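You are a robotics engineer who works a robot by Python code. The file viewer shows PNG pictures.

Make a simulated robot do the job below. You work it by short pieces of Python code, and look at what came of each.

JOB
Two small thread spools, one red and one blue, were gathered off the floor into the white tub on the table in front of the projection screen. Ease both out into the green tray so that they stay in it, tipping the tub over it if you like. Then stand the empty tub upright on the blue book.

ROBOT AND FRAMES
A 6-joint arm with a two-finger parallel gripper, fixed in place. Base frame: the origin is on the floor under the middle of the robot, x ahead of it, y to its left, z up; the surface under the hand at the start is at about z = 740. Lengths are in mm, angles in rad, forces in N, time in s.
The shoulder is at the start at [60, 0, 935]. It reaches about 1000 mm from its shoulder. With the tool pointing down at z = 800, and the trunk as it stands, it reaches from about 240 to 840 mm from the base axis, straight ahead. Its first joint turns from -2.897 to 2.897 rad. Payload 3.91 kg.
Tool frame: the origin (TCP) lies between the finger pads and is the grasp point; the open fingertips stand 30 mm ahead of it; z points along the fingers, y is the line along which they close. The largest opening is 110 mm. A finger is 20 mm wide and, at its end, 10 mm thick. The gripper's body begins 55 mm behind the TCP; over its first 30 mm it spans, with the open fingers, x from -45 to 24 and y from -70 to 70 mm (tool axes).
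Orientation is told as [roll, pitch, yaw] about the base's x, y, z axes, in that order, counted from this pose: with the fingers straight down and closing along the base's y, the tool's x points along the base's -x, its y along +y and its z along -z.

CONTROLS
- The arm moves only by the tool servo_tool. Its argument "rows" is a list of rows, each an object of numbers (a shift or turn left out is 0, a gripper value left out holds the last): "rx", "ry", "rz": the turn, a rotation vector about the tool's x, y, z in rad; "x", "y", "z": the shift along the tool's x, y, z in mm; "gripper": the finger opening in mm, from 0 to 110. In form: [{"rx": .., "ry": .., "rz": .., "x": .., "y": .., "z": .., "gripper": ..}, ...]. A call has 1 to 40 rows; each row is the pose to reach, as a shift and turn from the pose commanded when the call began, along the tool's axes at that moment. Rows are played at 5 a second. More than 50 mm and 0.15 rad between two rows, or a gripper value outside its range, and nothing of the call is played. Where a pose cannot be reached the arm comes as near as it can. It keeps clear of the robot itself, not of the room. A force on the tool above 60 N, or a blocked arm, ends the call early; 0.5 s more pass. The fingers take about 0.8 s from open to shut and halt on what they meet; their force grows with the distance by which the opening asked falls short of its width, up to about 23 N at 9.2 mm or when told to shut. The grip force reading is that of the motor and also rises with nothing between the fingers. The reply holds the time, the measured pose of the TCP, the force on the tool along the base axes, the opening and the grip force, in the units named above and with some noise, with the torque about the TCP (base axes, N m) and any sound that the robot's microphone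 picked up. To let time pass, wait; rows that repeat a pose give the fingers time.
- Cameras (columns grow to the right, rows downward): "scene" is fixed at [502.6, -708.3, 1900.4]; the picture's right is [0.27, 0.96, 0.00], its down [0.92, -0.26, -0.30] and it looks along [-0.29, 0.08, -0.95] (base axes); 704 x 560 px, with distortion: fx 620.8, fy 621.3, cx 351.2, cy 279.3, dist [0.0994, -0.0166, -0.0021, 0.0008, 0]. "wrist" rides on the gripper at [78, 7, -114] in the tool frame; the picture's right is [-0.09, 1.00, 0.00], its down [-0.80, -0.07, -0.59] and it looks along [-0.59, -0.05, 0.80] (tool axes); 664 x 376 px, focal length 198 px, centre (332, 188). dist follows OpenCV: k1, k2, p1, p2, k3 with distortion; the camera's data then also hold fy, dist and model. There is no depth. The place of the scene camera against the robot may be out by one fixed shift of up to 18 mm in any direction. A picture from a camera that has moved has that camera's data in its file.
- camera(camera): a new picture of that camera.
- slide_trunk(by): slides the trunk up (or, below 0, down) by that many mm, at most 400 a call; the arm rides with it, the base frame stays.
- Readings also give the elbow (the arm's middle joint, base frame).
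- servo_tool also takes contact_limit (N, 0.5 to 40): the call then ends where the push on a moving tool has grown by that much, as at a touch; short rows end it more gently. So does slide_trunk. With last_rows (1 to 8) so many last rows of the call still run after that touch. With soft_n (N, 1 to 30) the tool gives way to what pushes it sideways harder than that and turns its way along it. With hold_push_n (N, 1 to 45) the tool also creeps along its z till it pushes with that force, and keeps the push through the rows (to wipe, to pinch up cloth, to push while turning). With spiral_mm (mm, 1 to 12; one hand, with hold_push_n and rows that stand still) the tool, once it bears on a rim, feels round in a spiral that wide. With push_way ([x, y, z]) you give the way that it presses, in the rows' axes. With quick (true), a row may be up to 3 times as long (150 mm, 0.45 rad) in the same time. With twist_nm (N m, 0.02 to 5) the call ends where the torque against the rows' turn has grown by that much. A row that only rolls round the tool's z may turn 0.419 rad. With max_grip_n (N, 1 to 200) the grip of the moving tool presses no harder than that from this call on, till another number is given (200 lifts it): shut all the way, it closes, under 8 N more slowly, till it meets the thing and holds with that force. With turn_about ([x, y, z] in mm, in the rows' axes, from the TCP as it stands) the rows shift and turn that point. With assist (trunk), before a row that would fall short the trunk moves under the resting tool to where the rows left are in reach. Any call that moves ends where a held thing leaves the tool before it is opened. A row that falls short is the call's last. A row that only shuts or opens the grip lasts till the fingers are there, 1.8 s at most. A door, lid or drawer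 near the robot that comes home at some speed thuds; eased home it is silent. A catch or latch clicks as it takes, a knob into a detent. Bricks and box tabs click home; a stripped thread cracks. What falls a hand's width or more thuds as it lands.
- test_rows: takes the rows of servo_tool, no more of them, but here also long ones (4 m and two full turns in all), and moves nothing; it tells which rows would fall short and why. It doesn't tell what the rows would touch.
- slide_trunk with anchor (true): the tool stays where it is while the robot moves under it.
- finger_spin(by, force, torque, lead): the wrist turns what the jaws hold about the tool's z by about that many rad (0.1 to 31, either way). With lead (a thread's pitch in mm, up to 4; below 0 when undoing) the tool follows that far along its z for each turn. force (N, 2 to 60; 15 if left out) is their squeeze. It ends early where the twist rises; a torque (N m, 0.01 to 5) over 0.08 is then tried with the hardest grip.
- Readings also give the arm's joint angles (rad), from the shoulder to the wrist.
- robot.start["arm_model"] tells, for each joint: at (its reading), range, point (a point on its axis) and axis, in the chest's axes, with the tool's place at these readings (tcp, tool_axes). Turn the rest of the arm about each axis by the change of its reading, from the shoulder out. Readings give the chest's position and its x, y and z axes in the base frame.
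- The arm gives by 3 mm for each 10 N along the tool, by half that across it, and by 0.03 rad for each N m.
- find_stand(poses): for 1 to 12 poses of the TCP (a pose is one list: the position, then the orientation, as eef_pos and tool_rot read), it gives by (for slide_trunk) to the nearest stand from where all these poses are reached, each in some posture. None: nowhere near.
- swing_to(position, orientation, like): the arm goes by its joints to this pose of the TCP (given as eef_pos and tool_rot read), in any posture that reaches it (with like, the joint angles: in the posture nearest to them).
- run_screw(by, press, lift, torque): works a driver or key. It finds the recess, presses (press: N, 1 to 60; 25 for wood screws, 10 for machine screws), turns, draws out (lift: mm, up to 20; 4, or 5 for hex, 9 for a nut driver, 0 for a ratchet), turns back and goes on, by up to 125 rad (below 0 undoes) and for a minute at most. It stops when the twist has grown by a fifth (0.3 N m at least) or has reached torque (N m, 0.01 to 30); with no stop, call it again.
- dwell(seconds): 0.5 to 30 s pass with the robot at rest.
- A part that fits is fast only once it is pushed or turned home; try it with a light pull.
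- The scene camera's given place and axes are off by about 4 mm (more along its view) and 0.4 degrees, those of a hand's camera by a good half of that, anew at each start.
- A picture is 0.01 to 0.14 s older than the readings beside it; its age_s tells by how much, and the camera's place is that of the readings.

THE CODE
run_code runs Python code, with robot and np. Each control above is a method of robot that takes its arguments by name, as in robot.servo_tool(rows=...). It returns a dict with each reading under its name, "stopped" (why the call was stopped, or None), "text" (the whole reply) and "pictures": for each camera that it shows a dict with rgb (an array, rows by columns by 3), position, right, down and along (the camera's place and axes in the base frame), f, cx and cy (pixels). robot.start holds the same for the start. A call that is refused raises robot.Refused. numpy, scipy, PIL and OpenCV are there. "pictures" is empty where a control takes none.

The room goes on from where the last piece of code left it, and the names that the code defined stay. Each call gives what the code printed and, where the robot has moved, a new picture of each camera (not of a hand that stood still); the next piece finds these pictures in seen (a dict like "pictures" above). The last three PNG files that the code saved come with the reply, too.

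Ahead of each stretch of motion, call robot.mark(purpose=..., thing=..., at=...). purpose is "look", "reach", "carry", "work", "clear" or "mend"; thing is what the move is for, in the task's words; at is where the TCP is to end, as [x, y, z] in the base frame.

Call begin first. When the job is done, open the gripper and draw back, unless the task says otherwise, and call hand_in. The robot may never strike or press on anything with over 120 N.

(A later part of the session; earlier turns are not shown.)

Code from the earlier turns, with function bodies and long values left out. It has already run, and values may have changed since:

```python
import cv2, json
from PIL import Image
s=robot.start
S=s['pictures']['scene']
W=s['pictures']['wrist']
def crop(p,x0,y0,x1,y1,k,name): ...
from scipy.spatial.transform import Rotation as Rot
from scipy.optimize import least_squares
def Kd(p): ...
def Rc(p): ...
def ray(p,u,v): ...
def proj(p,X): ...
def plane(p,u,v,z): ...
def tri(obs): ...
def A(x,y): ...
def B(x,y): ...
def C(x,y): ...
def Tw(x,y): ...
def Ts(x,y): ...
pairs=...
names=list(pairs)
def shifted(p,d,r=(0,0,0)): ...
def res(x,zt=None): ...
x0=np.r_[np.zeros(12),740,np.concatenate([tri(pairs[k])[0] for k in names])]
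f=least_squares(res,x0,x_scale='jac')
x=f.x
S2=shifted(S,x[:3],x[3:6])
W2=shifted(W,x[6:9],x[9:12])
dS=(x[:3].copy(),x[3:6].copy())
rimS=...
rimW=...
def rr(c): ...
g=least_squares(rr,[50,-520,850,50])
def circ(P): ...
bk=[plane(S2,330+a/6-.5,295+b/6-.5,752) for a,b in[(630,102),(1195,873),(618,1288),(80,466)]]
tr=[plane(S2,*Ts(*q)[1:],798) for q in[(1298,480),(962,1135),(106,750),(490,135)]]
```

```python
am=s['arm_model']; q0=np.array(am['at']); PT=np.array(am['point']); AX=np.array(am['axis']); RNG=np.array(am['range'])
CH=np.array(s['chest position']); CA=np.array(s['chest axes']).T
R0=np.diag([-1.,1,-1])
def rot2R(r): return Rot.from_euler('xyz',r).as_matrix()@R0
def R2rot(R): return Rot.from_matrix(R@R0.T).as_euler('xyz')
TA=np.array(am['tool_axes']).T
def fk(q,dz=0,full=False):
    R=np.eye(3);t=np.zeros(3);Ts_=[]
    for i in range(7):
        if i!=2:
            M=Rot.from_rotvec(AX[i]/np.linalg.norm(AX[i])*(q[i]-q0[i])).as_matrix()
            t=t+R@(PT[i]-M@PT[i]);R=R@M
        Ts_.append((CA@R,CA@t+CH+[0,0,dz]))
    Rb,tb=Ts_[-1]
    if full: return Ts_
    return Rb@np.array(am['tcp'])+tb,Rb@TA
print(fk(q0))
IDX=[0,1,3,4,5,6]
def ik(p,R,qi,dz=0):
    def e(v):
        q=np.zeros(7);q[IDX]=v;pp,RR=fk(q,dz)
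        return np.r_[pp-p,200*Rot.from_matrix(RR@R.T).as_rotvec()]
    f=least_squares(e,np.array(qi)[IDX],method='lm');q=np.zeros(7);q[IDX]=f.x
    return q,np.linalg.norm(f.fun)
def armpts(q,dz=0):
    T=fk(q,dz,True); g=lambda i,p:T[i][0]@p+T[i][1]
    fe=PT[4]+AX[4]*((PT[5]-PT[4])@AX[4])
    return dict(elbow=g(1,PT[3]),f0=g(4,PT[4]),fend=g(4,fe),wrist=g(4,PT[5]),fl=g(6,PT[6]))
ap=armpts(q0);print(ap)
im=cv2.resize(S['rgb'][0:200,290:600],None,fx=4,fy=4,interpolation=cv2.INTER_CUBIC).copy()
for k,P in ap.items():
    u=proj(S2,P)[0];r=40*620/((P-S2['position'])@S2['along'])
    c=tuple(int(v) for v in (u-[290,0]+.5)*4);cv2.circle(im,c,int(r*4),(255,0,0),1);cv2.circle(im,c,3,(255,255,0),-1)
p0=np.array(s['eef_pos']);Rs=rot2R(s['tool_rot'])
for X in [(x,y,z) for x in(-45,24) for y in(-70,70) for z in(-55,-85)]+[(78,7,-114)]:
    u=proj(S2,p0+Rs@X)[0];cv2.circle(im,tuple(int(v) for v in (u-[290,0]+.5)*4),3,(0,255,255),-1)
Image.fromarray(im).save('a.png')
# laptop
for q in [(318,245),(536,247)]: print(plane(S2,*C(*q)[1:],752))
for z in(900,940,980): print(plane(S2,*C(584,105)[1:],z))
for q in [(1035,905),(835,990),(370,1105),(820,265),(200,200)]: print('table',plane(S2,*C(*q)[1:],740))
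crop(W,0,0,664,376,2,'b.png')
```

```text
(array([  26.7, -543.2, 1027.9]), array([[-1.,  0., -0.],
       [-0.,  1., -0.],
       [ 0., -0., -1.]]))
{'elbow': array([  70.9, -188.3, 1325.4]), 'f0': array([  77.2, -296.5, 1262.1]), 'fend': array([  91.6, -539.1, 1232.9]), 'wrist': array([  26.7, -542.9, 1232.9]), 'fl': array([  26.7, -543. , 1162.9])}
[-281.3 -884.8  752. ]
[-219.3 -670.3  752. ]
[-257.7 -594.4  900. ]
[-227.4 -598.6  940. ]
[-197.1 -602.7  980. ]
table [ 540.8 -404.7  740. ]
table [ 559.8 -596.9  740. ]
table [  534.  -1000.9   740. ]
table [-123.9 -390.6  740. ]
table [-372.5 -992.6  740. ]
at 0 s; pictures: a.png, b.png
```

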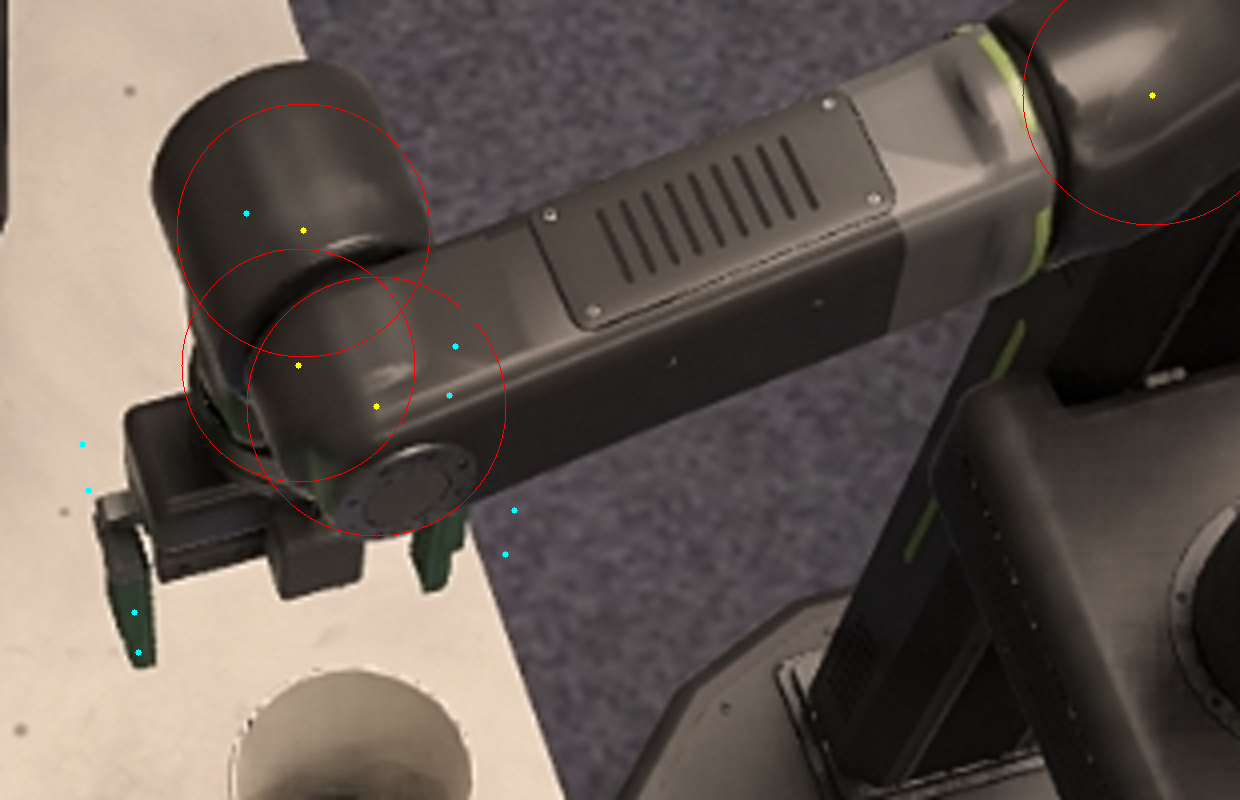

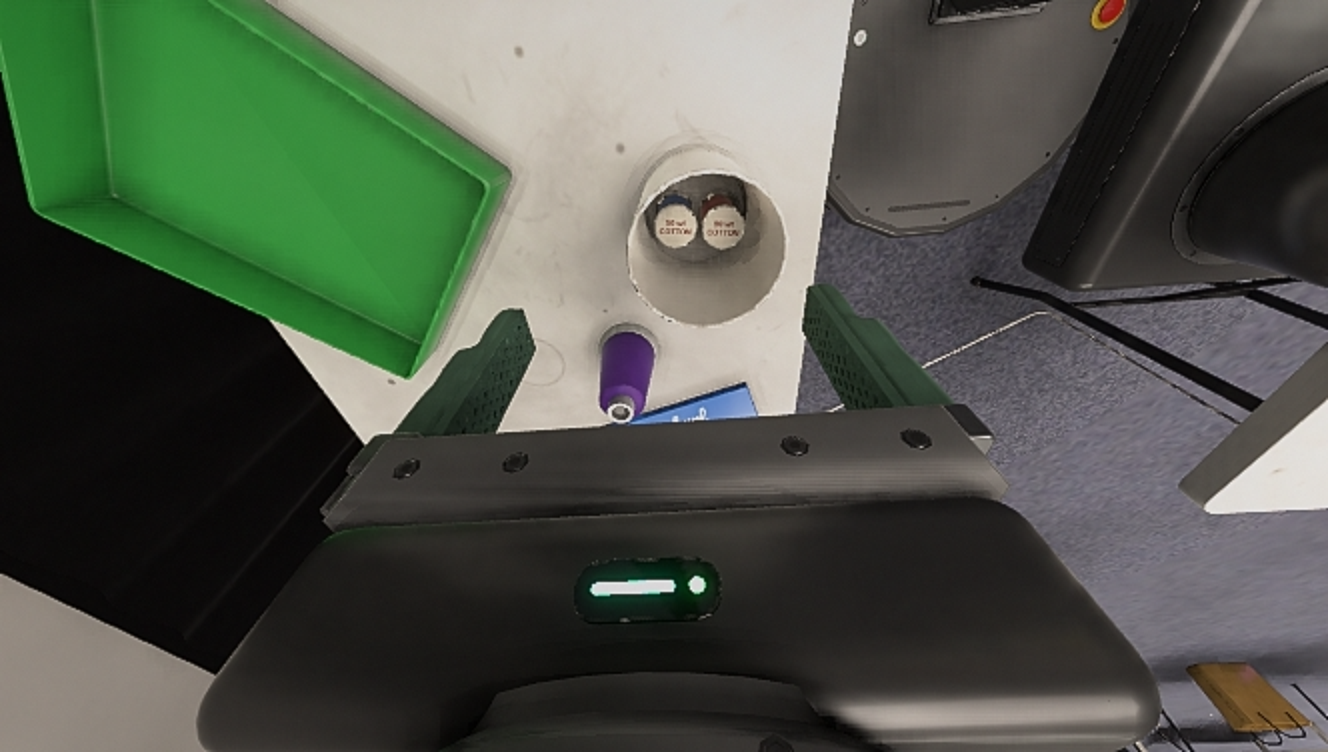

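```python
Z=np.array([0,0,1.]); RT=54.1; HT=131.; TUB=np.array([48.2,-518.,871.3])
TRC=np.array([-6.3,-869.5]); PSI_T=np.degrees(np.arctan2(*( (tr[2]-tr[1])+(tr[3]-tr[0]))[1::-1]))%360; print(PSI_T)
def Rz(d): return Rot.from_euler('z',d,degrees=True).as_matrix()
def Ry(d): return Rot.from_euler('y',d,degrees=True).as_matrix()
def grasp(al,sg,depth=10,tang=2):
    a=np.radians(al); zt=np.array([-np.sin(a),0,-np.cos(a)]); xt=np.array([np.cos(a),0,-np.sin(a)])
    return np.array([tang,sg*(RT-4.3),-depth]),np.c_[xt,np.cross(zt,xt),zt]
def tool_of(c,Rt,G): return c+Rt@G[0],Rt@G[1]
def tubpose(psi,th,lu,lv,h):
    Rt=Rz(psi)@Ry(-th); lip=np.r_[TRC,743+h]+Rz(PSI_T)@[lu,lv,0]
    return lip-Rt@[-RT,0,0],Rt
def handpts():
    P=[(x,y,z) for x in(-24,0,24) for y in np.linspace(-58,58,7) for z in np.linspace(-55,-120,6)]
    P+=[(-45,y,z) for y in(-20,0,20) for z in np.linspace(-55,-110,5)]
    P+=[(40*np.cos(a),40*np.sin(a),z) for a in np.linspace(0,6.28,13) for z in np.linspace(-120,-245,10)]
    P+=[(78+x,7+y,-114+z) for x in(-20,20) for y in(-25,25) for z in(-20,20)]
    P+=[(x,y,30) for x in(-10,10) for y in(-15,15)]
    return np.array(P,float)
HP=handpts()
TP=np.array([((RT-2.5*k)*np.cos(a),(RT-2.5*k)*np.sin(a),-HT*k) for a in np.linspace(0,6.283,25) for k in np.linspace(0,1,12)])
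def dbox(P,c,h,R=np.eye(3)):
    d=np.abs((P-c)@R)-h; return np.linalg.norm(np.maximum(d,0),axis=1)+np.minimum(d.max(1),0)
def clear(P):
    Rr=Rz(PSI_T);c=np.r_[TRC,769]
    w=min([dbox(P,c+Rr@[s_*145,0,0],[2,118,30],Rr).min() for s_ in(-1,1)]+[dbox(P,c+Rr@[0,s_*116,0],[147,2,30],Rr).min() for s_ in(-1,1)])
    cone=dbox(P,np.array([199,-603,796]),[33,33,58]).min()
    lap=dbox(P,np.array([-400,-720,860]),[190,150,120]).min()
    return np.array([w,P[:,2].min()-743,cone,lap])
def armP(q,dz=0):
    a=armpts(q,dz); e=(a['fend']-a['wrist'])/65
    return np.r_[np.linspace(a['f0'],a['fend'],10),np.linspace(a['wrist'],a['fend'],4)]
for sg in(-1,1):
  G=grasp(45,sg); print('side',sg)
  for psi in(PSI_T,245):
    q,e=ik(*tool_of(TUB,Rz(psi),G),q0+[0,0,0,0,0,0,-.8]);print(psi,'grasp',np.round(np.degrees(q[IDX])),round(e,1))
    for th,lu,h in[(0,-30,220),(30,-15,175),(60,-15,90),(85,-15,30),(100,-10,18),(110,0,15),(120,15,28),(130,30,55),(140,30,90)]:
        c,Rt=tubpose(psi,th,lu,-sg*20,h);p,R=tool_of(c,Rt,G);q,e=ik(p,R,q)
        print(th,p,np.round(np.degrees(q[IDX])),round(e,1),'hand',clear(p+HP@R.T),'tub',clear(c+TP@Rt.T)[:2],'arm',clear(armP(q))[:3]-42)
```

```text
229.37606074344095
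side -1
229.37606074344095 grasp [  98.   54.   61.   23.  104. -150.] 0.0
0 [ -45.9 -869.9  953. ] [ 100.   85.  -21.   36.  118. -123.] 158.8 hand [143.5 181.7 299.6  74. ] tub [53.7 89. ] arm [230.7 245.4 227. ]
30 [ -54.  -879.4  937.4] [  95.   83.  -16.    9.  102. -140.] 108.7 hand [127.3 162.8 315.8  87.1] tub [51.1 62.8] arm [227.9 248.9 195.5]
60 [ -43.1 -866.6  876.6] [  90.   87.  -13.  -10.   88. -141.] 30.5 hand [ 83.1 102.  261.5 101.9] tub [23.3 26.7] arm [183.6 204.2 131.8]
85 [ -28.8 -850.   828. ] [  86.   76.   30.  -36.   50. -118.] 0.0 hand [ 61.6  55.6 165.1 147.4] tub [24.2 21.1] arm [109.9 163.1  91.1]
100 [ -22.5 -842.6  818. ] [ 86.  74.  46. -70.  38. -85.] 0.0 hand [ 40.5  49.6  91.3 156.4] tub [24.4 18. ] arm [65.7 97.5 35.8]
110 [ -22.5 -842.7  814.1] [ 87.  75.  51. -94.  39. -64.] 0.0 hand [ 25.4  49.4  49.8 155.6] tub [21.6 15. ] arm [46.1 62.9 33.5]
120 [ -26.1 -846.8  824.6] [  88.   76.   51. -109.   44.  -51.] 0.0 hand [ 21.6  52.4  39.  152. ] tub [42.3 28. ] arm [32.7 44.  43.9]
130 [ -30.  -851.3  847.4] [  89.   77.   50. -120.   50.  -43.] 0.0 hand [ 21.5  64.4  44.3 148.6] tub [51.1 55. ] arm [21.4 35.8 45.9]
140 [ -24.7 -845.1  876.7] [  89.   77.   51. -129.   58.  -38.] 0.0 hand [ 25.2  72.5  43.1 153.9] tub [69.7 90. ] arm [21.6 34.1 37.3]
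245 grasp [  95.   57.   56.   15.  109. -161.] 0.0
0 [ -40.4 -889.5  953. ] [  97.   84.  -19.   24.  118. -144.] 188.5 hand [150.6 181.7 307.9 104. ] tub [43.2 89. ] arm [229.7 249.5 207. ]
30 [ -49.1 -898.7  937.4] [  94.   83.  -15.    5.  100. -156.] 126.1 hand [137.5 162.8 324.1 100.1] tub [32.1 62.8] arm [225.4 246.1 185.2]
60 [ -42.  -883.4  876.6] [  91.   87.  -13.   -6.   85. -157.] 37.2 hand [ 93.1 102.  270.  111.7] tub [10.7 26.7] arm [181.6 203.3 135.3]
85 [ -32.8 -863.6  828. ] [  88.  111.  -52.  -17.   85. -157.] 0.0 hand [ 59.1  55.6 182.6 131.8] tub [10.4 21.1] arm [90.8 57.5 45.2]
100 [ -29.8 -854.   818. ] [  87.  122.  -67.  -24.   75. -156.] 0.0 hand [ 34.1  49.6 116.8 140.9] tub [21.6 18. ] arm [ 69.9 -10.6  27.8]
110 [ -32.1 -852.6  814.1] [  86.  127.  -71.  -29.   65. -154.] 0.0 hand [ 20.2  49.4  85.9 142.1] tub [23.6 15. ] arm [ 51.8 -46.3  24. ]
120 [ -37.8 -855.3  824.6] [  87.  130.  -72.  -34.   54. -150.] 0.0 hand [ 18.9  52.4  73.3 139.4] tub [44.2 28. ] arm [ 32.3 -68.   27. ]
130 [ -43.8 -858.5  847.4] [  87.  131.  -71.  -42.   44. -144.] 0.0 hand [ 22.7  64.4  74.2 135.9] tub [57.1 55. ] arm [ 16.5 -79.5  35. ]
140 [ -40.3 -851.1  876.7] [  88.  132.  -71.  -52.   35. -136.] 0.0 hand [ 23.8  72.5  67.8 139.4] tub [74.9 90. ] arm [ 10.4 -89.8  39.4]
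side 1
229.37606074344095 grasp [  91.   60.   48.   28.  107. -141.] 0.0
0 [  -0.7 -908.7  953. ] [  97.   85.  -21.   37.  112. -120.] 178.6 hand [143.5 181.7 301.7 130.2] tub [53.7 89. ] arm [223.1 242.2 205.3]
30 [  -8.8 -918.2  937.4] [  92.   84.  -16.   10.   97. -137.] 130.6 hand [127.3 162.8 317.8 138.1] tub [51.1 62.8] arm [225.2 244.2 174.3]
60 [   2.2 -905.4  876.6] [  87.   88.  -13.  -11.   82. -138.] 55.9 hand [ 83.1 102.  263.2 158. ] tub [23.3 26.7] arm [184.4 197.9 109.9]
85 [  16.4 -888.8  828. ] [  83.   98.  -20.  -30.   75. -131.] 0.0 hand [ 61.6  55.6 172.6 192.8] tub [24.2 21.1] arm [112.2 116.9  21.2]
100 [  22.8 -881.4  818. ] [  81.  113.  -43.  -41.   73. -131.] 0.0 hand [ 40.5  49.6 101.2 203.1] tub [24.4 18. ] arm [ 71.1  25.5 -38.5]
110 [  22.7 -881.5  814.1] [  80.  117.  -47.  -50.   66. -127.] 0.0 hand [ 25.4  49.4  62.  202.5] tub [21.6 15. ] arm [ 47.3 -11.9 -42.1]
120 [  19.2 -885.6  824.6] [  81.  120.  -47.  -60.   59. -121.] 0.0 hand [ 21.6  52.4  48.5 199.5] tub [42.3 28. ] arm [ 32.1 -33.  -37.8]
130 [  15.3 -890.1  847.4] [  82.  120.  -45.  -71.   53. -113.] 0.0 hand [ 21.5  64.4  48.1 196.8] tub [51.1 55. ] arm [ 19.2 -42.5 -28.9]
140 [  20.6 -883.9  876.7] [  82.  122.  -47.  -83.   49. -106.] 0.0 hand [ 25.2  72.5  40.4 201.1] tub [69.7 90. ] arm [ 16.3 -52.  -24.2]
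245 grasp [  87.   61.   47.   21.  112. -152.] 0.0
0 [  19.5 -905.6  953. ] [  94.   84.  -19.   27.  115. -138.] 192.8 hand [139.4 181.7 290.7 165.1] tub [65.8 89. ] arm [228.  247.9 186.3]
30 [  10.8 -914.7  937.4] [  90.   84.  -16.    6.   98. -152.] 132.5 hand [120.9 162.8 306.2 161.8] tub [46.7 62.8] arm [229.3 244.7 164.4]
60 [  17.9 -899.4  876.6] [  87.   88.  -13.   -7.   83. -153.] 46.0 hand [ 76.6 102.  251.9 172.1] tub [16.2 26.7] arm [189.2 200.8 110.9]
85 [  27.1 -879.6  828. ] [  84.  108.  -45.  -20.   81. -152.] 0.0 hand [ 61.6  55.6 159.1 191.7] tub [15.8 21.1] arm [111.5  70.9   3.1]
100 [  30.1 -870.   818. ] [  82.  120.  -61.  -28.   73. -151.] 0.0 hand [ 38.2  49.6  88.6 200.8] tub [22. 18.] arm [ 87.5  -1.5 -23.4]
110 [  27.8 -868.7  814.1] [  82.  125.  -65.  -34.   64. -148.] 0.0 hand [ 19.5  49.4  46.4 202. ] tub [23.6 15. ] arm [ 67.4 -38.2 -27.6]
120 [  22.1 -871.3  824.6] [  82.  128.  -66.  -41.   54. -144.] 0.0 hand [ 12.7  52.4  30.6 199.3] tub [38.9 28. ] arm [ 51.6 -60.6 -23.5]
130 [  16.1 -874.6  847.4] [  83.  129.  -65.  -49.   44. -137.] 0.0 hand [ 20.2  64.4  33.7 195.8] tub [47.2 55. ] arm [ 38.  -72.4 -14. ]
140 [  19.6 -867.2  876.7] [  84.  130.  -65.  -61.   36. -127.] 0.0 hand [ 26.2  72.5  27.8 199.3] tub [67.2 90. ] arm [ 33.  -82.8  -7.4]
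at 0 s; pictures: none, as the robot has not moved
```

```python
from scipy.interpolate import PchipInterpolator as Pch
from scipy.spatial.transform import Slerp
PSI=PSI_T; G=grasp(45,-1); pg,Rg=tool_of(TUB,Rz(PSI),G); print(pg,R2rot(Rg)*57.3)
def tcp_for(th,lu,lv,h): return tool_of(*tubpose(PSI,th,lu,lv,h),G)[0]
for a in[(70,-55,15,70),(85,-25,20,30),(100,-10,20,18)]: print(a,tcp_for(*a))
def check(path,q,G,step=1,dz=0):
    for i,(p,R) in enumerate(path):
        q,e=ik(p,R,q,dz); Rt=R@G[1].T; c=p-Rt@G[0]
        if i%step==0 or i==len(path)-1: print(i,p,'th %.0f'%np.degrees(np.arccos(np.clip(Rt[2,2],-1,1))),np.round(np.degrees(q[IDX])),round(e,1),'hand',clear(p+HP@R.T),'tub',clear(c+TP@Rt.T)[:3],'arm',clear(armP(q,dz))[:3]-42)
    return q
def keypath(keys,n):
    K=np.array(keys,float); f=Pch(K[:,0],K[:,1:]); t=np.linspace(0,1,n+1)[1:]
    return [(v[:3],Rz(v[3])@Ry(-v[4])@G[1]) for v in f(t*K[-1,0])]
qg,_=ik(pg,Rg,q0+[0,0,0,0,0,0,-.8])
keys=[(0,*(pg+[0,0,40]),PSI,0),(4,5,-520,945,PSI,8),(10,-5,-650,945,PSI,32),(16,-12,-770,895,PSI,58),(20,*tcp_for(72,-50,18,58),PSI,72),(25,*tcp_for(85,-25,20,26),PSI,85)]
P1=keypath(keys,25); q1=check(P1,qg,G)
BK=np.array([418,-524,745.+HT])
for psi in(PSI,250,270):
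    check([tool_of(BK+[0,0,h],Rz(psi),G) for h in(140,0)],qg,G)
```

```text
[   9.1 -487.1  861.3] [ -0.  -45.   49.4]
(70, -55, 15, 70) [ -15.5 -826.8  862.3]
(85, -25, 20, 30) [ -22.3 -842.4  828. ]
(100, -10, 20, 18) [ -22.5 -842.6  818. ]
0 [   8.3 -491.7  916.7] th 1 [  98.   50.   59.   23.  109. -147.] 0.0 hand [154.8 145.1 162.2  87.6] tub [111.5  51.4  75.8] arm [249.  280.3 261.6]
1 [   7.3 -499.2  930.8] th 3 [  98.   49.   57.   23.  109. -146.] 0.0 hand [166.6 158.7 163.2  87.3] tub [101.4  63.9  75.8] arm [264.5 298.9 274.4]
2 [   6.2 -508.9  941. ] th 6 [  97.   49.   55.   22.  109. -146.] 0.0 hand [176.5 168.5 163.7  87.2] tub [90.5 72.5 76.1] arm [276.9 314.3 284.5]
3 [   5. -520.  945.] th 8 [  97.   49.   54.   21.  108. -145.] 0.0 hand [182.1 172.  162.7  88.2] tub [78.1 74.7 78.5] arm [283.8 323.7 289.3]
4 [   3.6 -534.8  945. ] th 11 [  96.   49.   52.   19.  107. -145.] 0.0 hand [184.8 171.5 159.   90.2] tub [62.3 73.  81.4] arm [287.3 330.  290.7]
5 [   1.9 -554.8  945. ] th 15 [  96.   50.   49.   17.  106. -144.] 0.0 hand [168.3 171.1 155.9  93.9] tub [47.4 71.4 86.1] arm [290.9 337.  291.9]
6 [   0.1 -578.1  945. ] th 19 [  95.   52.   46.   15.  104. -143.] 0.0 hand [150.5 170.7 155.9  99.4] tub [42.6 70.2 90.8] arm [294.7 344.  292.8]
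7 [  -1.7 -603.   945. ] th 23 [  94.   53.   42.   13.  102. -143.] 0.0 hand [134.5 170.4 157.9 103.3] tub [36.2 69.7 96.1] arm [298.4 350.4 293.1]
8 [  -3.5 -627.5  945. ] th 28 [  93.   55.   38.   11.  100. -142.] 0.0 hand [122.6 170.4 160.  106.2] tub [ 26.6  70.  103.8] arm [301.8 355.7 291.3]
9 [  -5. -650.  945.] th 32 [  93.   57.   35.    8.   98. -141.] 0.0 hand [116.2 170.5 162.4 110.3] tub [ 15.1  71.  112.2] arm [304.6 359.8 288.1]
10 [  -6.3 -670.9  942.6] th 36 [  92.   58.   33.    5.   96. -141.] 0.0 hand [112.5 168.5 166.6 114.5] tub [ 20.4  70.4 118.6] arm [304.4 360.3 281.8]
11 [  -7.6 -692.   936.3] th 41 [  91.   60.   31.    3.   93. -140.] 0.0 hand [107.3 162.6 172.7 117.9] tub [ 23.1  66.6 124.9] arm [299.7 355.7 271.2]
12 [  -8.8 -712.7  927.2] th 45 [  90.   61.   29.   -0.   89. -140.] 0.0 hand [ 98.1 154.1 180.9 120.7] tub [ 27.7  60.9 134.7] arm [291.  347.  257.4]
13 [  -9.9 -732.9  916.4] th 50 [  90.   63.   28.   -3.   85. -139.] 0.0 hand [ 87.  142.7 186.3 123.2] tub [ 32.8  54.3 147.9] arm [276.5 332.2 241.5]
14 [ -11.  -752.1  905.3] th 54 [  89.   65.   27.   -6.   81. -138.] 0.0 hand [ 77.5 131.1 183.9 125.8] tub [ 40.9  47.8 162.9] arm [260.3 316.  224.6]
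15 [ -12. -770.  895.] th 58 [  88.   67.   26.   -9.   78. -136.] 0.0 hand [ 71.1 120.5 184.3 128.5] tub [ 48.7  42.4 179.4] arm [244.  299.6 208.1]
16 [ -12.9 -788.5  884.2] th 62 [  88.   69.   24.  -12.   75. -135.] 0.0 hand [ 67.6 109.6 187.5 131.4] tub [ 58.   36.7 197.3] arm [226.5 282.2 190.7]
17 [ -13.6 -807.2  872. ] th 65 [  87.   72.   21.  -15.   72. -134.] 0.0 hand [ 67.2  97.4 192.7 134.4] tub [ 61.1  30.  215.5] arm [207.  262.8 171.3]
18 [ -14.4 -822.6  860.5] th 69 [  87.   74.   19.  -17.   70. -133.] 0.0 hand [ 69.1  86.  194.7 137.8] tub [ 51.2  23.8 231.1] arm [187.8 243.6 152.7]
19 [ -15.4 -831.2  851.3] th 72 [  86.   75.   20.  -20.   66. -131.] 0.0 hand [ 70.4  77.  191.7 141.3] tub [ 46.1  19.9 241.3] arm [170.9 226.5 138.6]
20 [ -16.5 -835.   844.1] th 75 [  86.   75.   23.  -23.   62. -128.] 0.0 hand [ 70.2  70.1 187.1 144.5] tub [ 44.4  17.9 247.5] arm [156.1 211.2 126.8]
21 [ -17.7 -838.   837.5] th 78 [  86.   75.   26.  -27.   58. -125.] 0.0 hand [ 70.3  63.9 180.9 147.4] tub [ 43.   16.4 253.2] arm [142.  196.3 114.8]
22 [ -19.1 -840.4  831.8] th 80 [  86.   75.   28.  -30.   54. -122.] 0.0 hand [ 69.4  58.5 172.2 149.9] tub [ 39.2  15.7 258.1] arm [128.9 182.2 103.7]
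23 [ -20.7 -841.9  827.2] th 83 [  86.   75.   31.  -34.   51. -119.] 0.0 hand [ 63.1  54.4 163.3 152.1] tub [ 36.5  15.8 262.2] arm [117.3 169.4  93.1]
24 [ -22.3 -842.4  824. ] th 85 [  86.   74.   33.  -37.   48. -116.] 0.0 hand [ 58.   51.6 154.9 153.9] tub [ 33.9  17.1 265.4] arm [107.8 158.4  83.7]
0 [ 378.9 -493.1 1006. ] th 0 [  65.   48.   44.   42.  105. -110.] 0.0 hand [323.8 234.7 153.  460.7] tub [350.6 142.  143.7] arm [386.6 366.  259.5]
1 [ 378.9 -493.1  866. ] th 0 [  65.   57.   52.   40.   93. -120.] 0.0 hand [243.7  94.7  35.4 442.9] tub [338.8   2.  138.3] arm [281.6 226.  123.5]
0 [ 370.5 -508.8 1006. ] th 0 [  64.   56.   30.   37.  122. -121.] 0.0 hand [310.4 234.7 161.5 497. ] tub [350.8 142.  143.6] arm [382.  366.  268.1]
1 [ 370.5 -508.8  866. ] th 0 [  63.   63.   39.   33.  109. -132.] 0.0 hand [227.   94.7  62.7 486. ] tub [339.1   2.  138.1] arm [275.5 226.  138.6]
0 [ 368.2 -526.  1006. ] th 0 [  61.   65.   14.   31.  138. -135.] 0.0 hand [310.4 234.7 182.7 522.4] tub [350.7 142.  143.4] arm [389.8 352.3 279.6]
1 [ 368.2 -526.   866. ] th 0 [  61.   70.   26.   24.  122. -145.] 0.0 hand [232.8  94.7  85.2 520.2] tub [339.   2. 138.] arm [285.9 226.  168.7]
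at 0 s; pictures: none, as the robot has not moved
```

```python
CMD=[np.array(s['eef_pos'],float),rot2R([0,0,0])]
def torows(path,grips=None):
    p0,R0_=CMD; rows=[]
    for i,(p,R) in enumerate(path):
        d=R0_.T@(p-p0); r=Rot.from_matrix(R0_.T@R).as_rotvec()
        row=dict(x=float(d[0]),y=float(d[1]),z=float(d[2]),rx=float(r[0]),ry=float(r[1]),rz=float(r[2]))
        if grips is not None: row['gripper']=float(grips[i])
        rows.append(row)
    return rows
def steps(path):
    L=[tuple(CMD)]+list(path)
    return max(np.linalg.norm(a[0]-b[0]) for a,b in zip(L,L[1:])),max(Rot.from_matrix(a[1].T@b[1]).magnitude() for a,b in zip(L,L[1:]))
def go(path,grips=None,**kw):
    r=robot.servo_tool(rows=torows(path,grips),**kw); print(r['text'])
    if r['stopped']: CMD[:]=[np.array(r['eef_pos'],float),rot2R(r['tool_rot'])]
    else: CMD[:]=[path[-1][0].copy(),path[-1][1].copy()]
    print('err',np.array(r['eef_pos'])-path[-1][0],Rot.from_matrix(rot2R(r['tool_rot'])@path[-1][1].T).as_rotvec()*1000)
    return r
def ease(n): t=np.linspace(0,1,n+1)[1:]; return t*t*(3-2*t)
def line(p,R,n):
    sl=Slerp([0,1],Rot.from_matrix([CMD[1],R])); return [(CMD[0]+(p-CMD[0])*t,sl(t).as_matrix()) for t in ease(n)]
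pre=pg+35*Z-35*Rg[:,2]
path=line(pre,Rg,14); print(steps(path),pre)
print(min(np.min(np.linalg.norm((p+HP@R.T)[:,None]-(TUB+TP)[None],axis=2)) for p,R in path))
t=robot.test_rows(rows=torows(path)); print(t['text'])
```

```text
(np.float64(12.384768267527527), 0.12228196539126238) [  -7.  -505.9  921. ]
24.553069249956817
every row is in reach
at 0 s; pictures: scene, wrist
```

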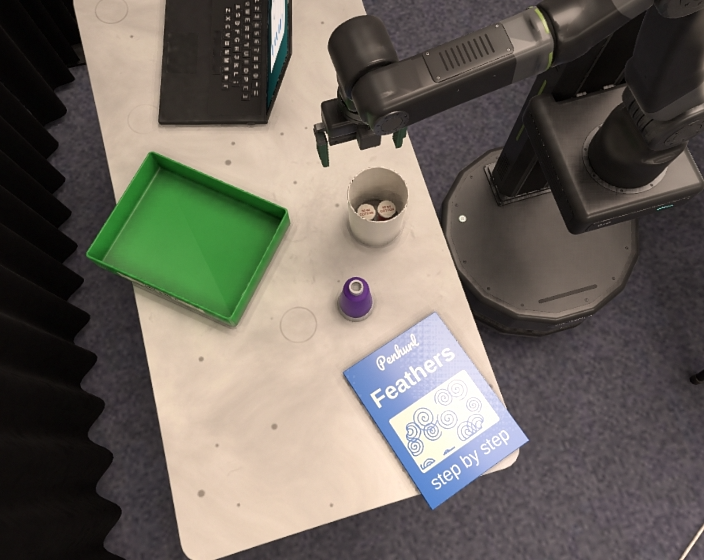

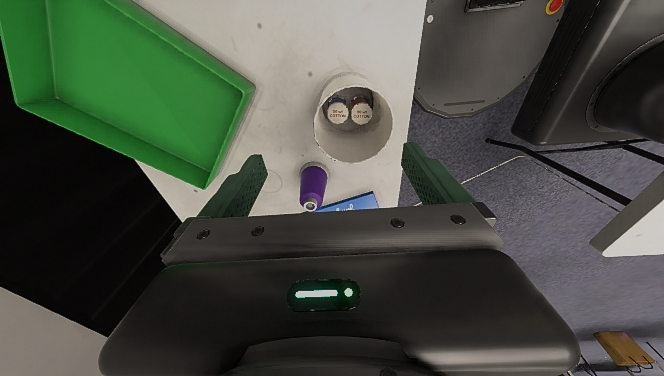

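```python
robot.mark(purpose='reach',thing='white tub',at=[float(v) for v in pg])
r=go(path,110-70*ease(14))
```

```text
t: 4.2
eef_pos: [-6.2, -504.9, 921.3]
tool_rot: [-0.003, -0.787, 0.862]
contact_force: [-0.7, -0.5, 0.5]
torque: [-0.01, 0.03, -0.01]
finger_gap: 40.1
gripper_force: 0.1
joint angles: [1.735, 0.901, 0.0, 0.953, 0.414, 1.962, -2.571]
elbow: [10.5, -306.1, 1241.1]
joints allow a turn about the tool's z of: [5.585, -0.349]
trunk travel left (down, up): [-350.0, 190.0]
chest position: [-1.2, -1.6, 935.9]
chest axes: [[1.0, 0.0, 0.0009], [0.0, 1.0, 0.0022], [-0.0009, -0.0022, 1.0]]
err [0.8 1.  0.3] [-0.2 -2.7 -1.9]
at 4 s; pictures: scene, wrist
```

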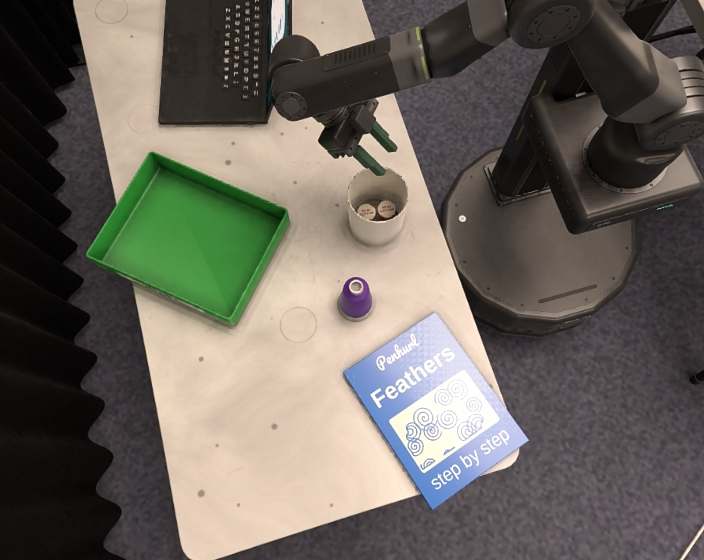

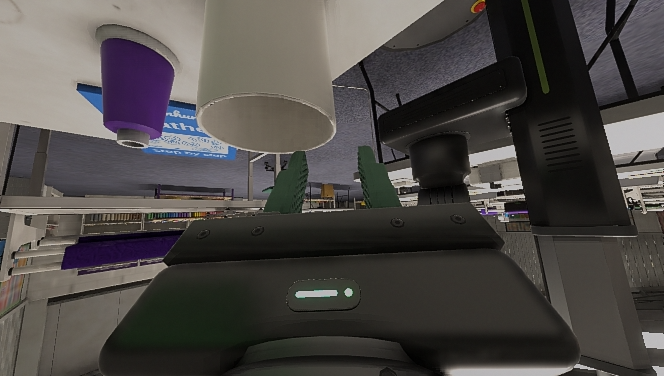

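```python
W1=seen['wrist']
def overlay(p,sets,box,k,name,gain=1.):
    x0,y0,x1,y1=box
    im=cv2.resize(np.clip(p['rgb'][y0:y1,x0:x1]*gain,0,255).astype(np.uint8),None,fx=k,fy=k,interpolation=cv2.INTER_CUBIC).copy()
    for P,col in sets:
        for u in proj(p,P): cv2.circle(im,tuple(int(v) for v in (u-[x0,y0]+.5)*k),2,col,-1)
    Image.fromarray(im).save(name)
an=np.linspace(0,2*np.pi,49); ring=np.c_[np.cos(an),np.sin(an),0*an]
pm=np.array(r['eef_pos']);Rm=rot2R(r['tool_rot'])
ft=[pm+Rm@[x,y,z] for x in(-10,10) for y in(-20,20) for z in(30,0,-30)]
overlay(W1,[(TUB+RT*ring,(255,0,0)),(TUB+51.5*ring-131*Z,(0,0,255)),(ft,(255,255,0))],(180,0,410,230),5,'a.png',1.4)
for k,i in(('cone',2),): print(proj(W1,x[13+3*i:16+3*i]))
S1=shifted(seen['scene'],*dS)
overlay(S1,[(TUB+RT*ring,(255,0,0)),(ft,(255,255,0))],(300,90,430,260),6,'b.png')
```

```text
[[132.  142.5]]
at 4 s; pictures: a.png, b.png
```

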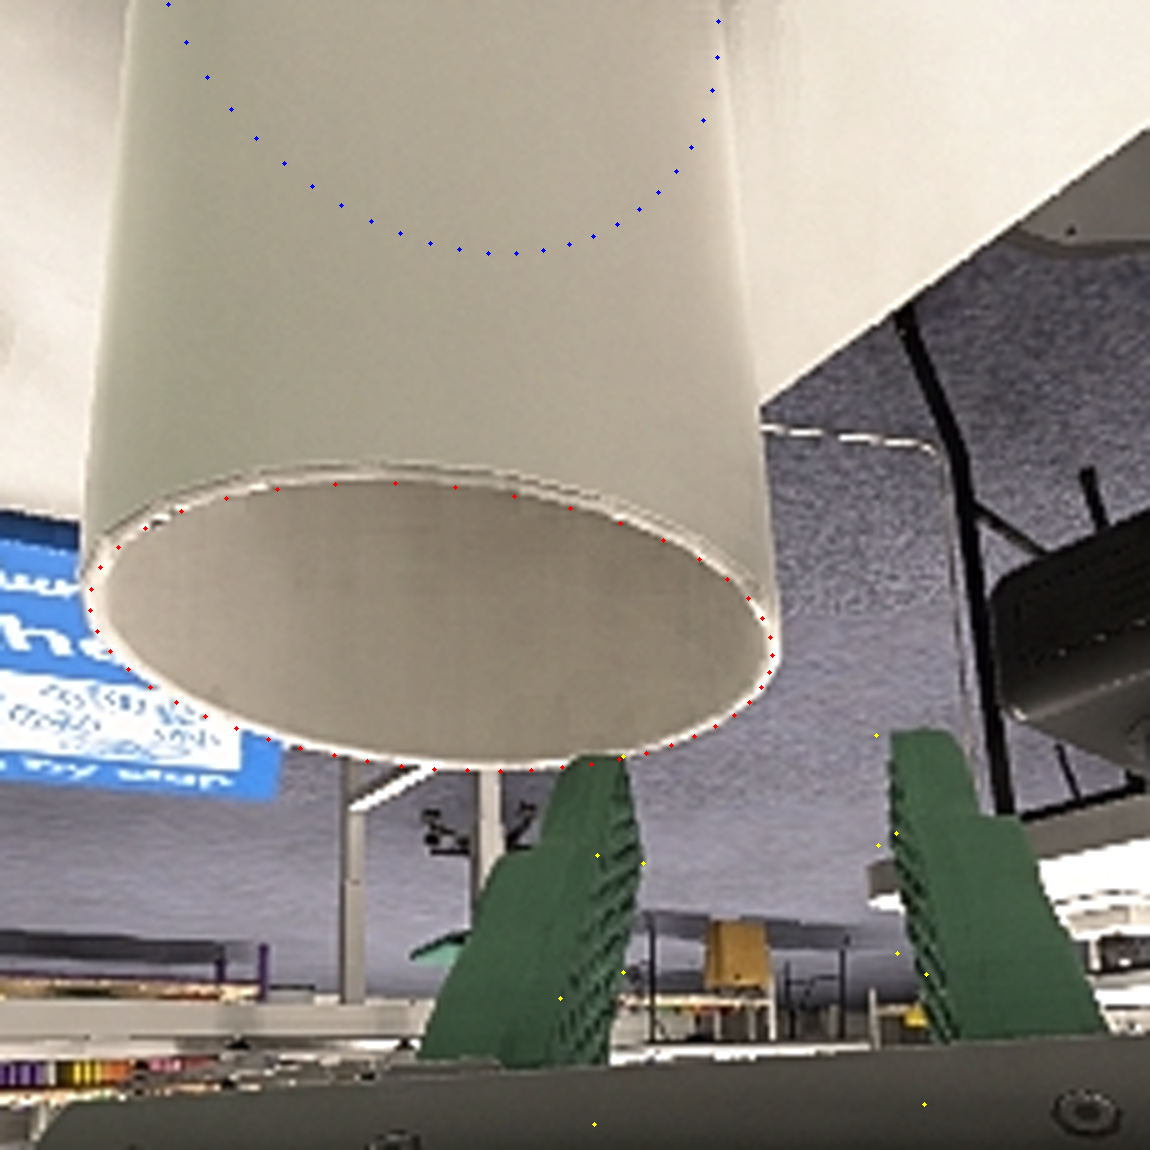

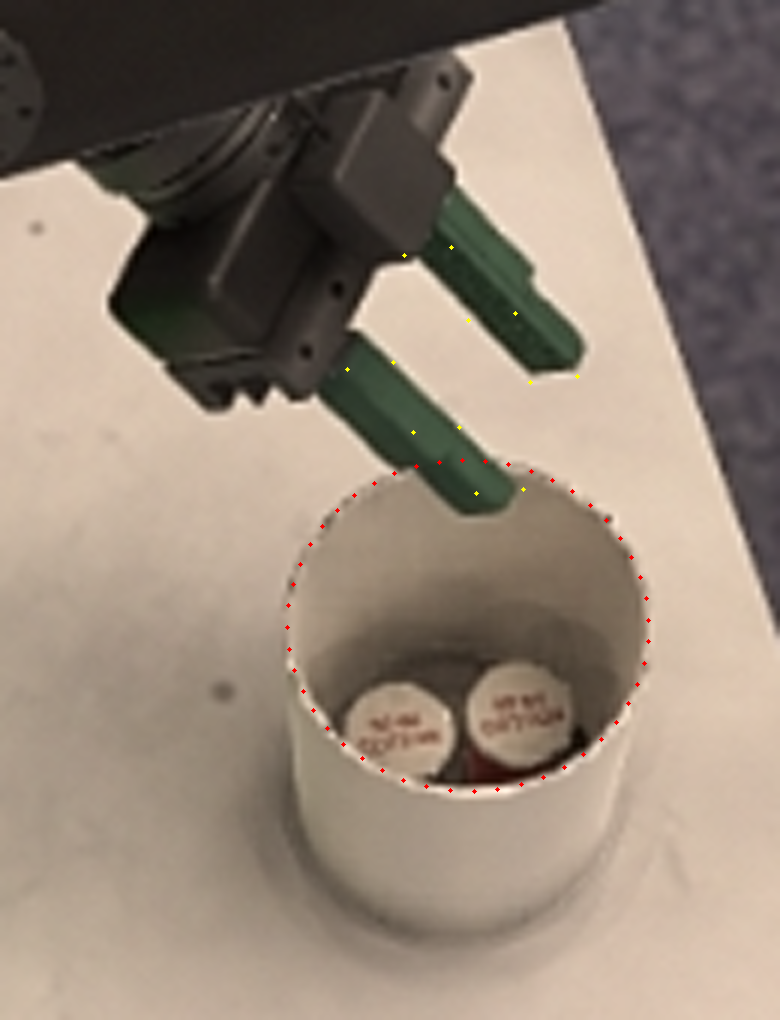

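```python
TUB=np.array([48.2,-518.,870.5]); RT=54.8; HT=130.5
G=grasp(45,-1); pg,Rg=tool_of(TUB,Rz(PSI),G); print(pg)
path=line(pg,Rg,7)
r=go(path,[40,40,40,36,32,28,26])
if not r['stopped'] and np.linalg.norm(r['contact_force'])<4:
    r=go([(pg,Rg)],[0])
```

```text
[   8.6 -486.6  860.5]
t: 6.5
eef_pos: [9.2, -486.2, 860.0]
tool_rot: [-0.002, -0.787, 0.86]
contact_force: [0.3, 1.5, 0.7]
torque: [0.03, -0.01, -0.01]
finger_gap: 26.0
gripper_force: 0.0
joint angles: [1.712, 0.935, 0.0, 1.084, 0.403, 1.803, -2.618]
elbow: [15.9, -311.4, 1228.6]
joints allow a turn about the tool's z of: [5.585, -0.349]
trunk travel left (down, up): [-350.0, 190.0]
chest position: [-1.1, -1.6, 935.9]
chest axes: [[1.0, 0.0, 0.0009], [0.0, 1.0, 0.0022], [-0.0009, -0.0022, 1.0]]
err [ 0.6  0.4 -0.5] [ 0.3 -2.1 -3.2]
t: 7.0
eef_pos: [9.2, -486.7, 861.1]
tool_rot: [-0.007, -0.79, 0.867]
contact_force: [0.8, 0.0, -0.2]
mean force: [0.32, -0.03, 0.44]
torque: [-0.07, -0.08, 0.04]
finger_gap: 9.6
gripper_force: 22.8
joint angles: [1.712, 0.934, 0.0, 1.082, 0.405, 1.805, -2.621]
elbow: [12.6, -312.9, 1229.7]
joints allow a turn about the tool's z of: [5.585, -0.349]
trunk travel left (down, up): [-350.0, 190.0]
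chest position: [-1.1, -1.5, 935.9]
chest axes: [[1.0, 0.0, 0.0009], [0.0, 1.0, 0.0022], [-0.0009, -0.0022, 1.0]]
err [ 0.6 -0.1  0.6] [ 0.3 -6.7  0.3]
at 7 s; pictures: scene, wrist
```

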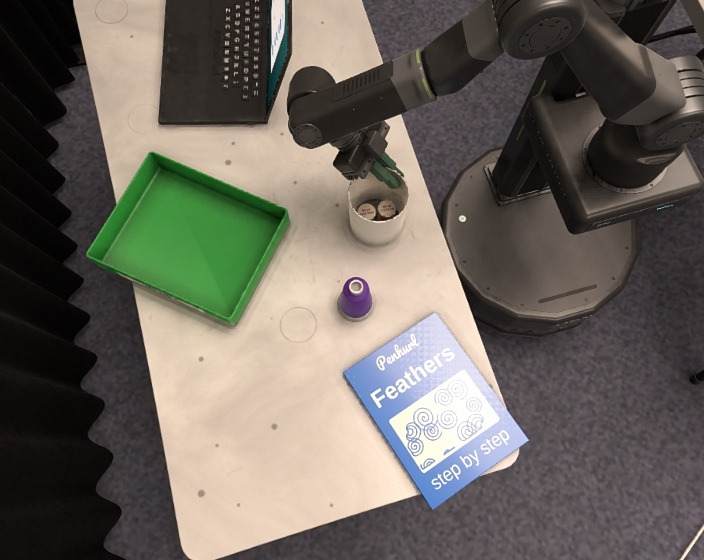

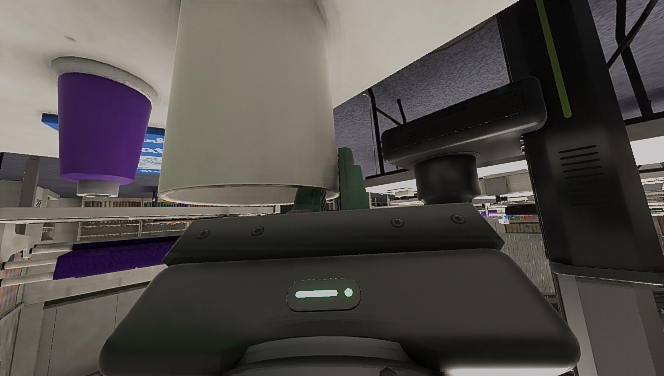

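```python
Wg=seen['wrist']
robot.mark(purpose='carry',thing='white tub with the spools, to the green tray',at=[float(v) for v in tcp_for(85,-25,20,28)])
r=go(line(pg+[0,-6,75],Rg,7))
def tubnow(r):
    pm=np.array(r['eef_pos']);Rm=rot2R(r['tool_rot']);Rt=Rm@G[1].T;return pm-Rt@G[0],Rt
def showtub(r,sbox=(300,90,430,260),k=6):
    c,Rt=tubnow(r); sets=[(c+RT*ring@Rt.T,(255,0,0)),(c+(52*ring-HT*Z)@Rt.T,(0,0,255))]
    overlay(seen['wrist'],sets,(120,0,420,250),4,'a.png',1.4); overlay(shifted(seen['scene'],*dS),sets,sbox,k,'b.png')
showtub(r)
```

```text
t: 8.8
eef_pos: [8.7, -491.0, 936.2]
tool_rot: [0.003, -0.79, 0.86]
contact_force: [0.5, 0.1, -1.0]
torque: [0.06, 0.02, 0.02]
finger_gap: 9.3
gripper_force: 23.0
joint angles: [1.712, 0.85, 0.0, 1.002, 0.426, 1.958, -2.548]
elbow: [20.6, -284.8, 1257.6]
joints allow a turn about the tool's z of: [5.411, -0.349]
trunk travel left (down, up): [-350.0, 190.0]
chest position: [-1.1, -1.6, 935.9]
chest axes: [[1.0, 0.0, 0.0009], [0.0, 1.0, 0.0022], [-0.0009, -0.0022, 1.0]]
err [0.1 1.6 0.7] [ 4.9 -1.4  0.4]
at 9 s; pictures: scene, wrist, a.png, b.png
```

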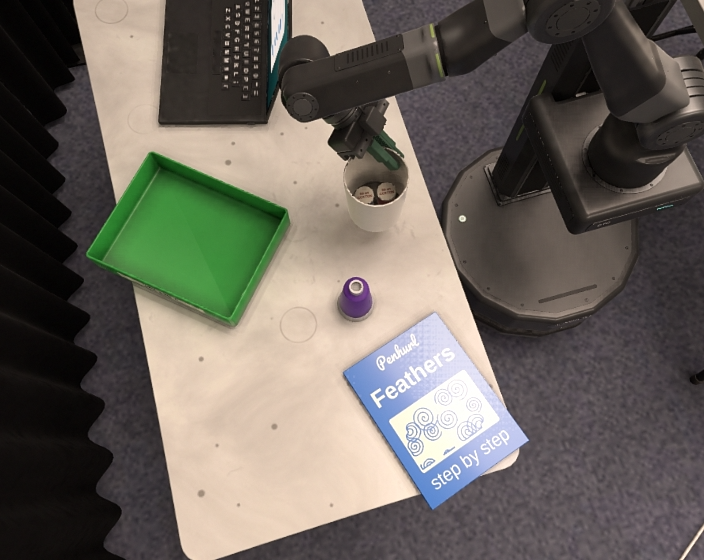

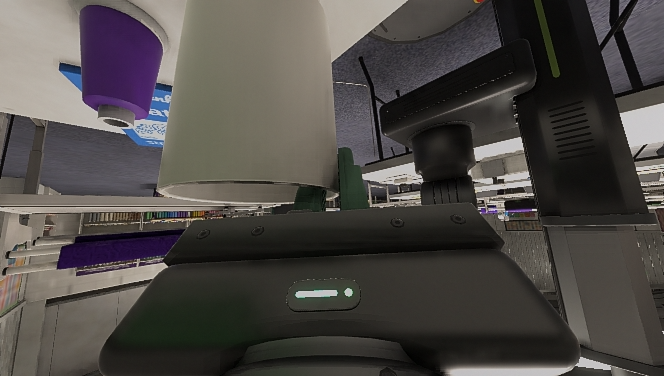

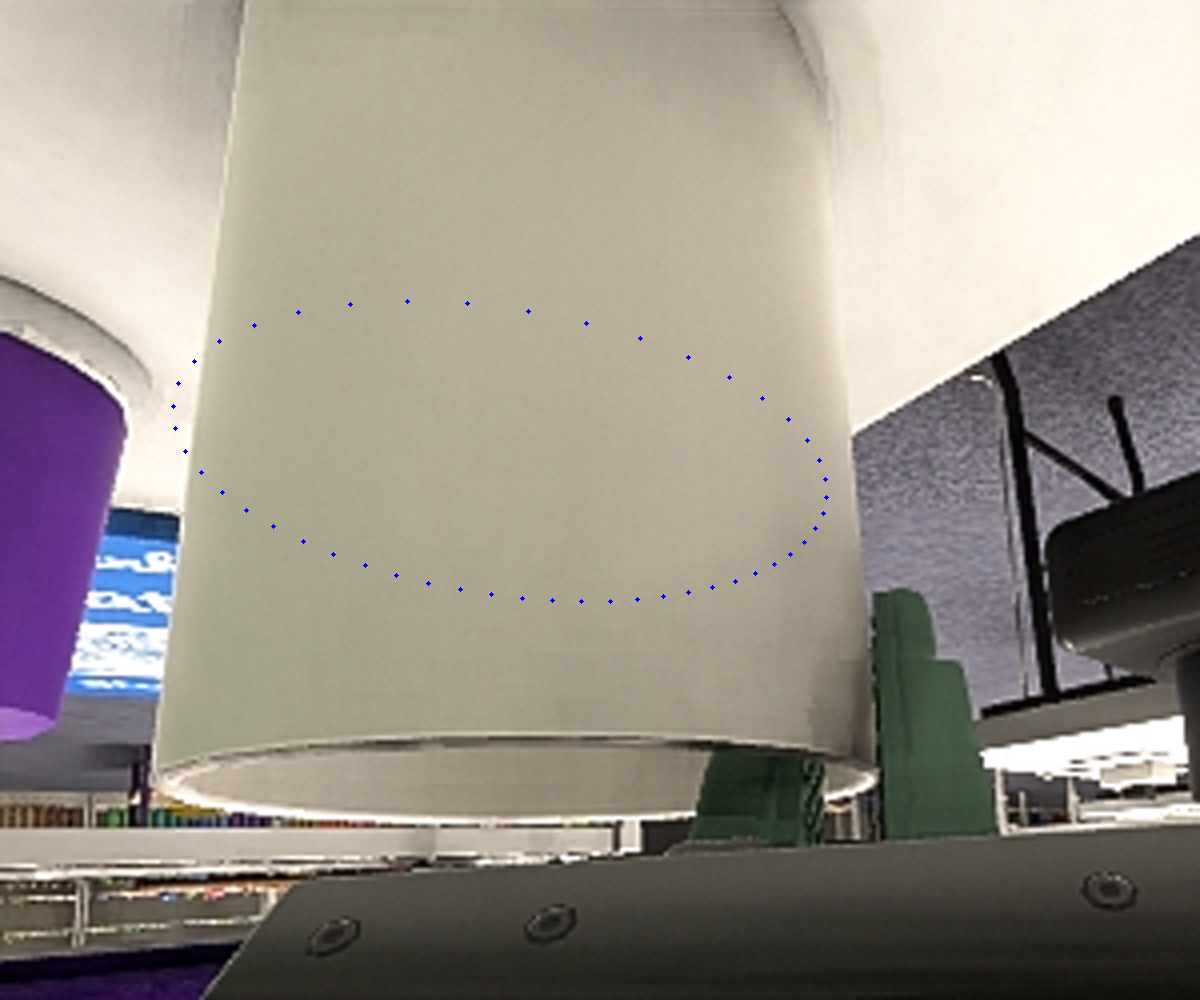

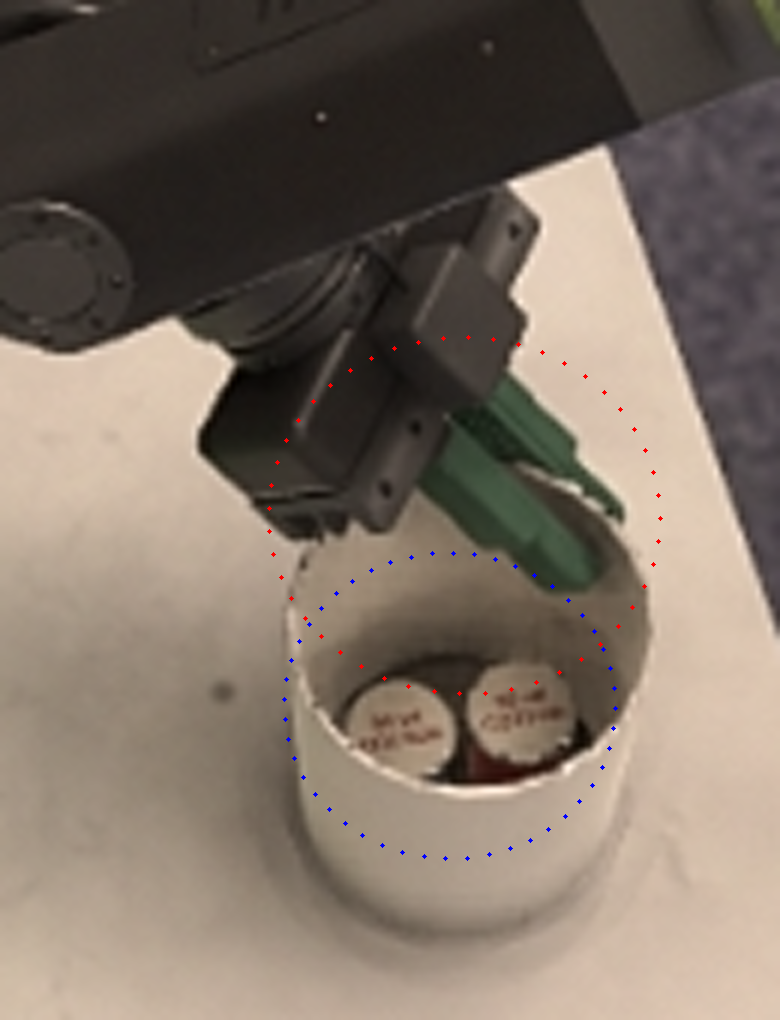

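```python
showtub(r)
```

```text
at 9 s; pictures: a.png, b.png
```

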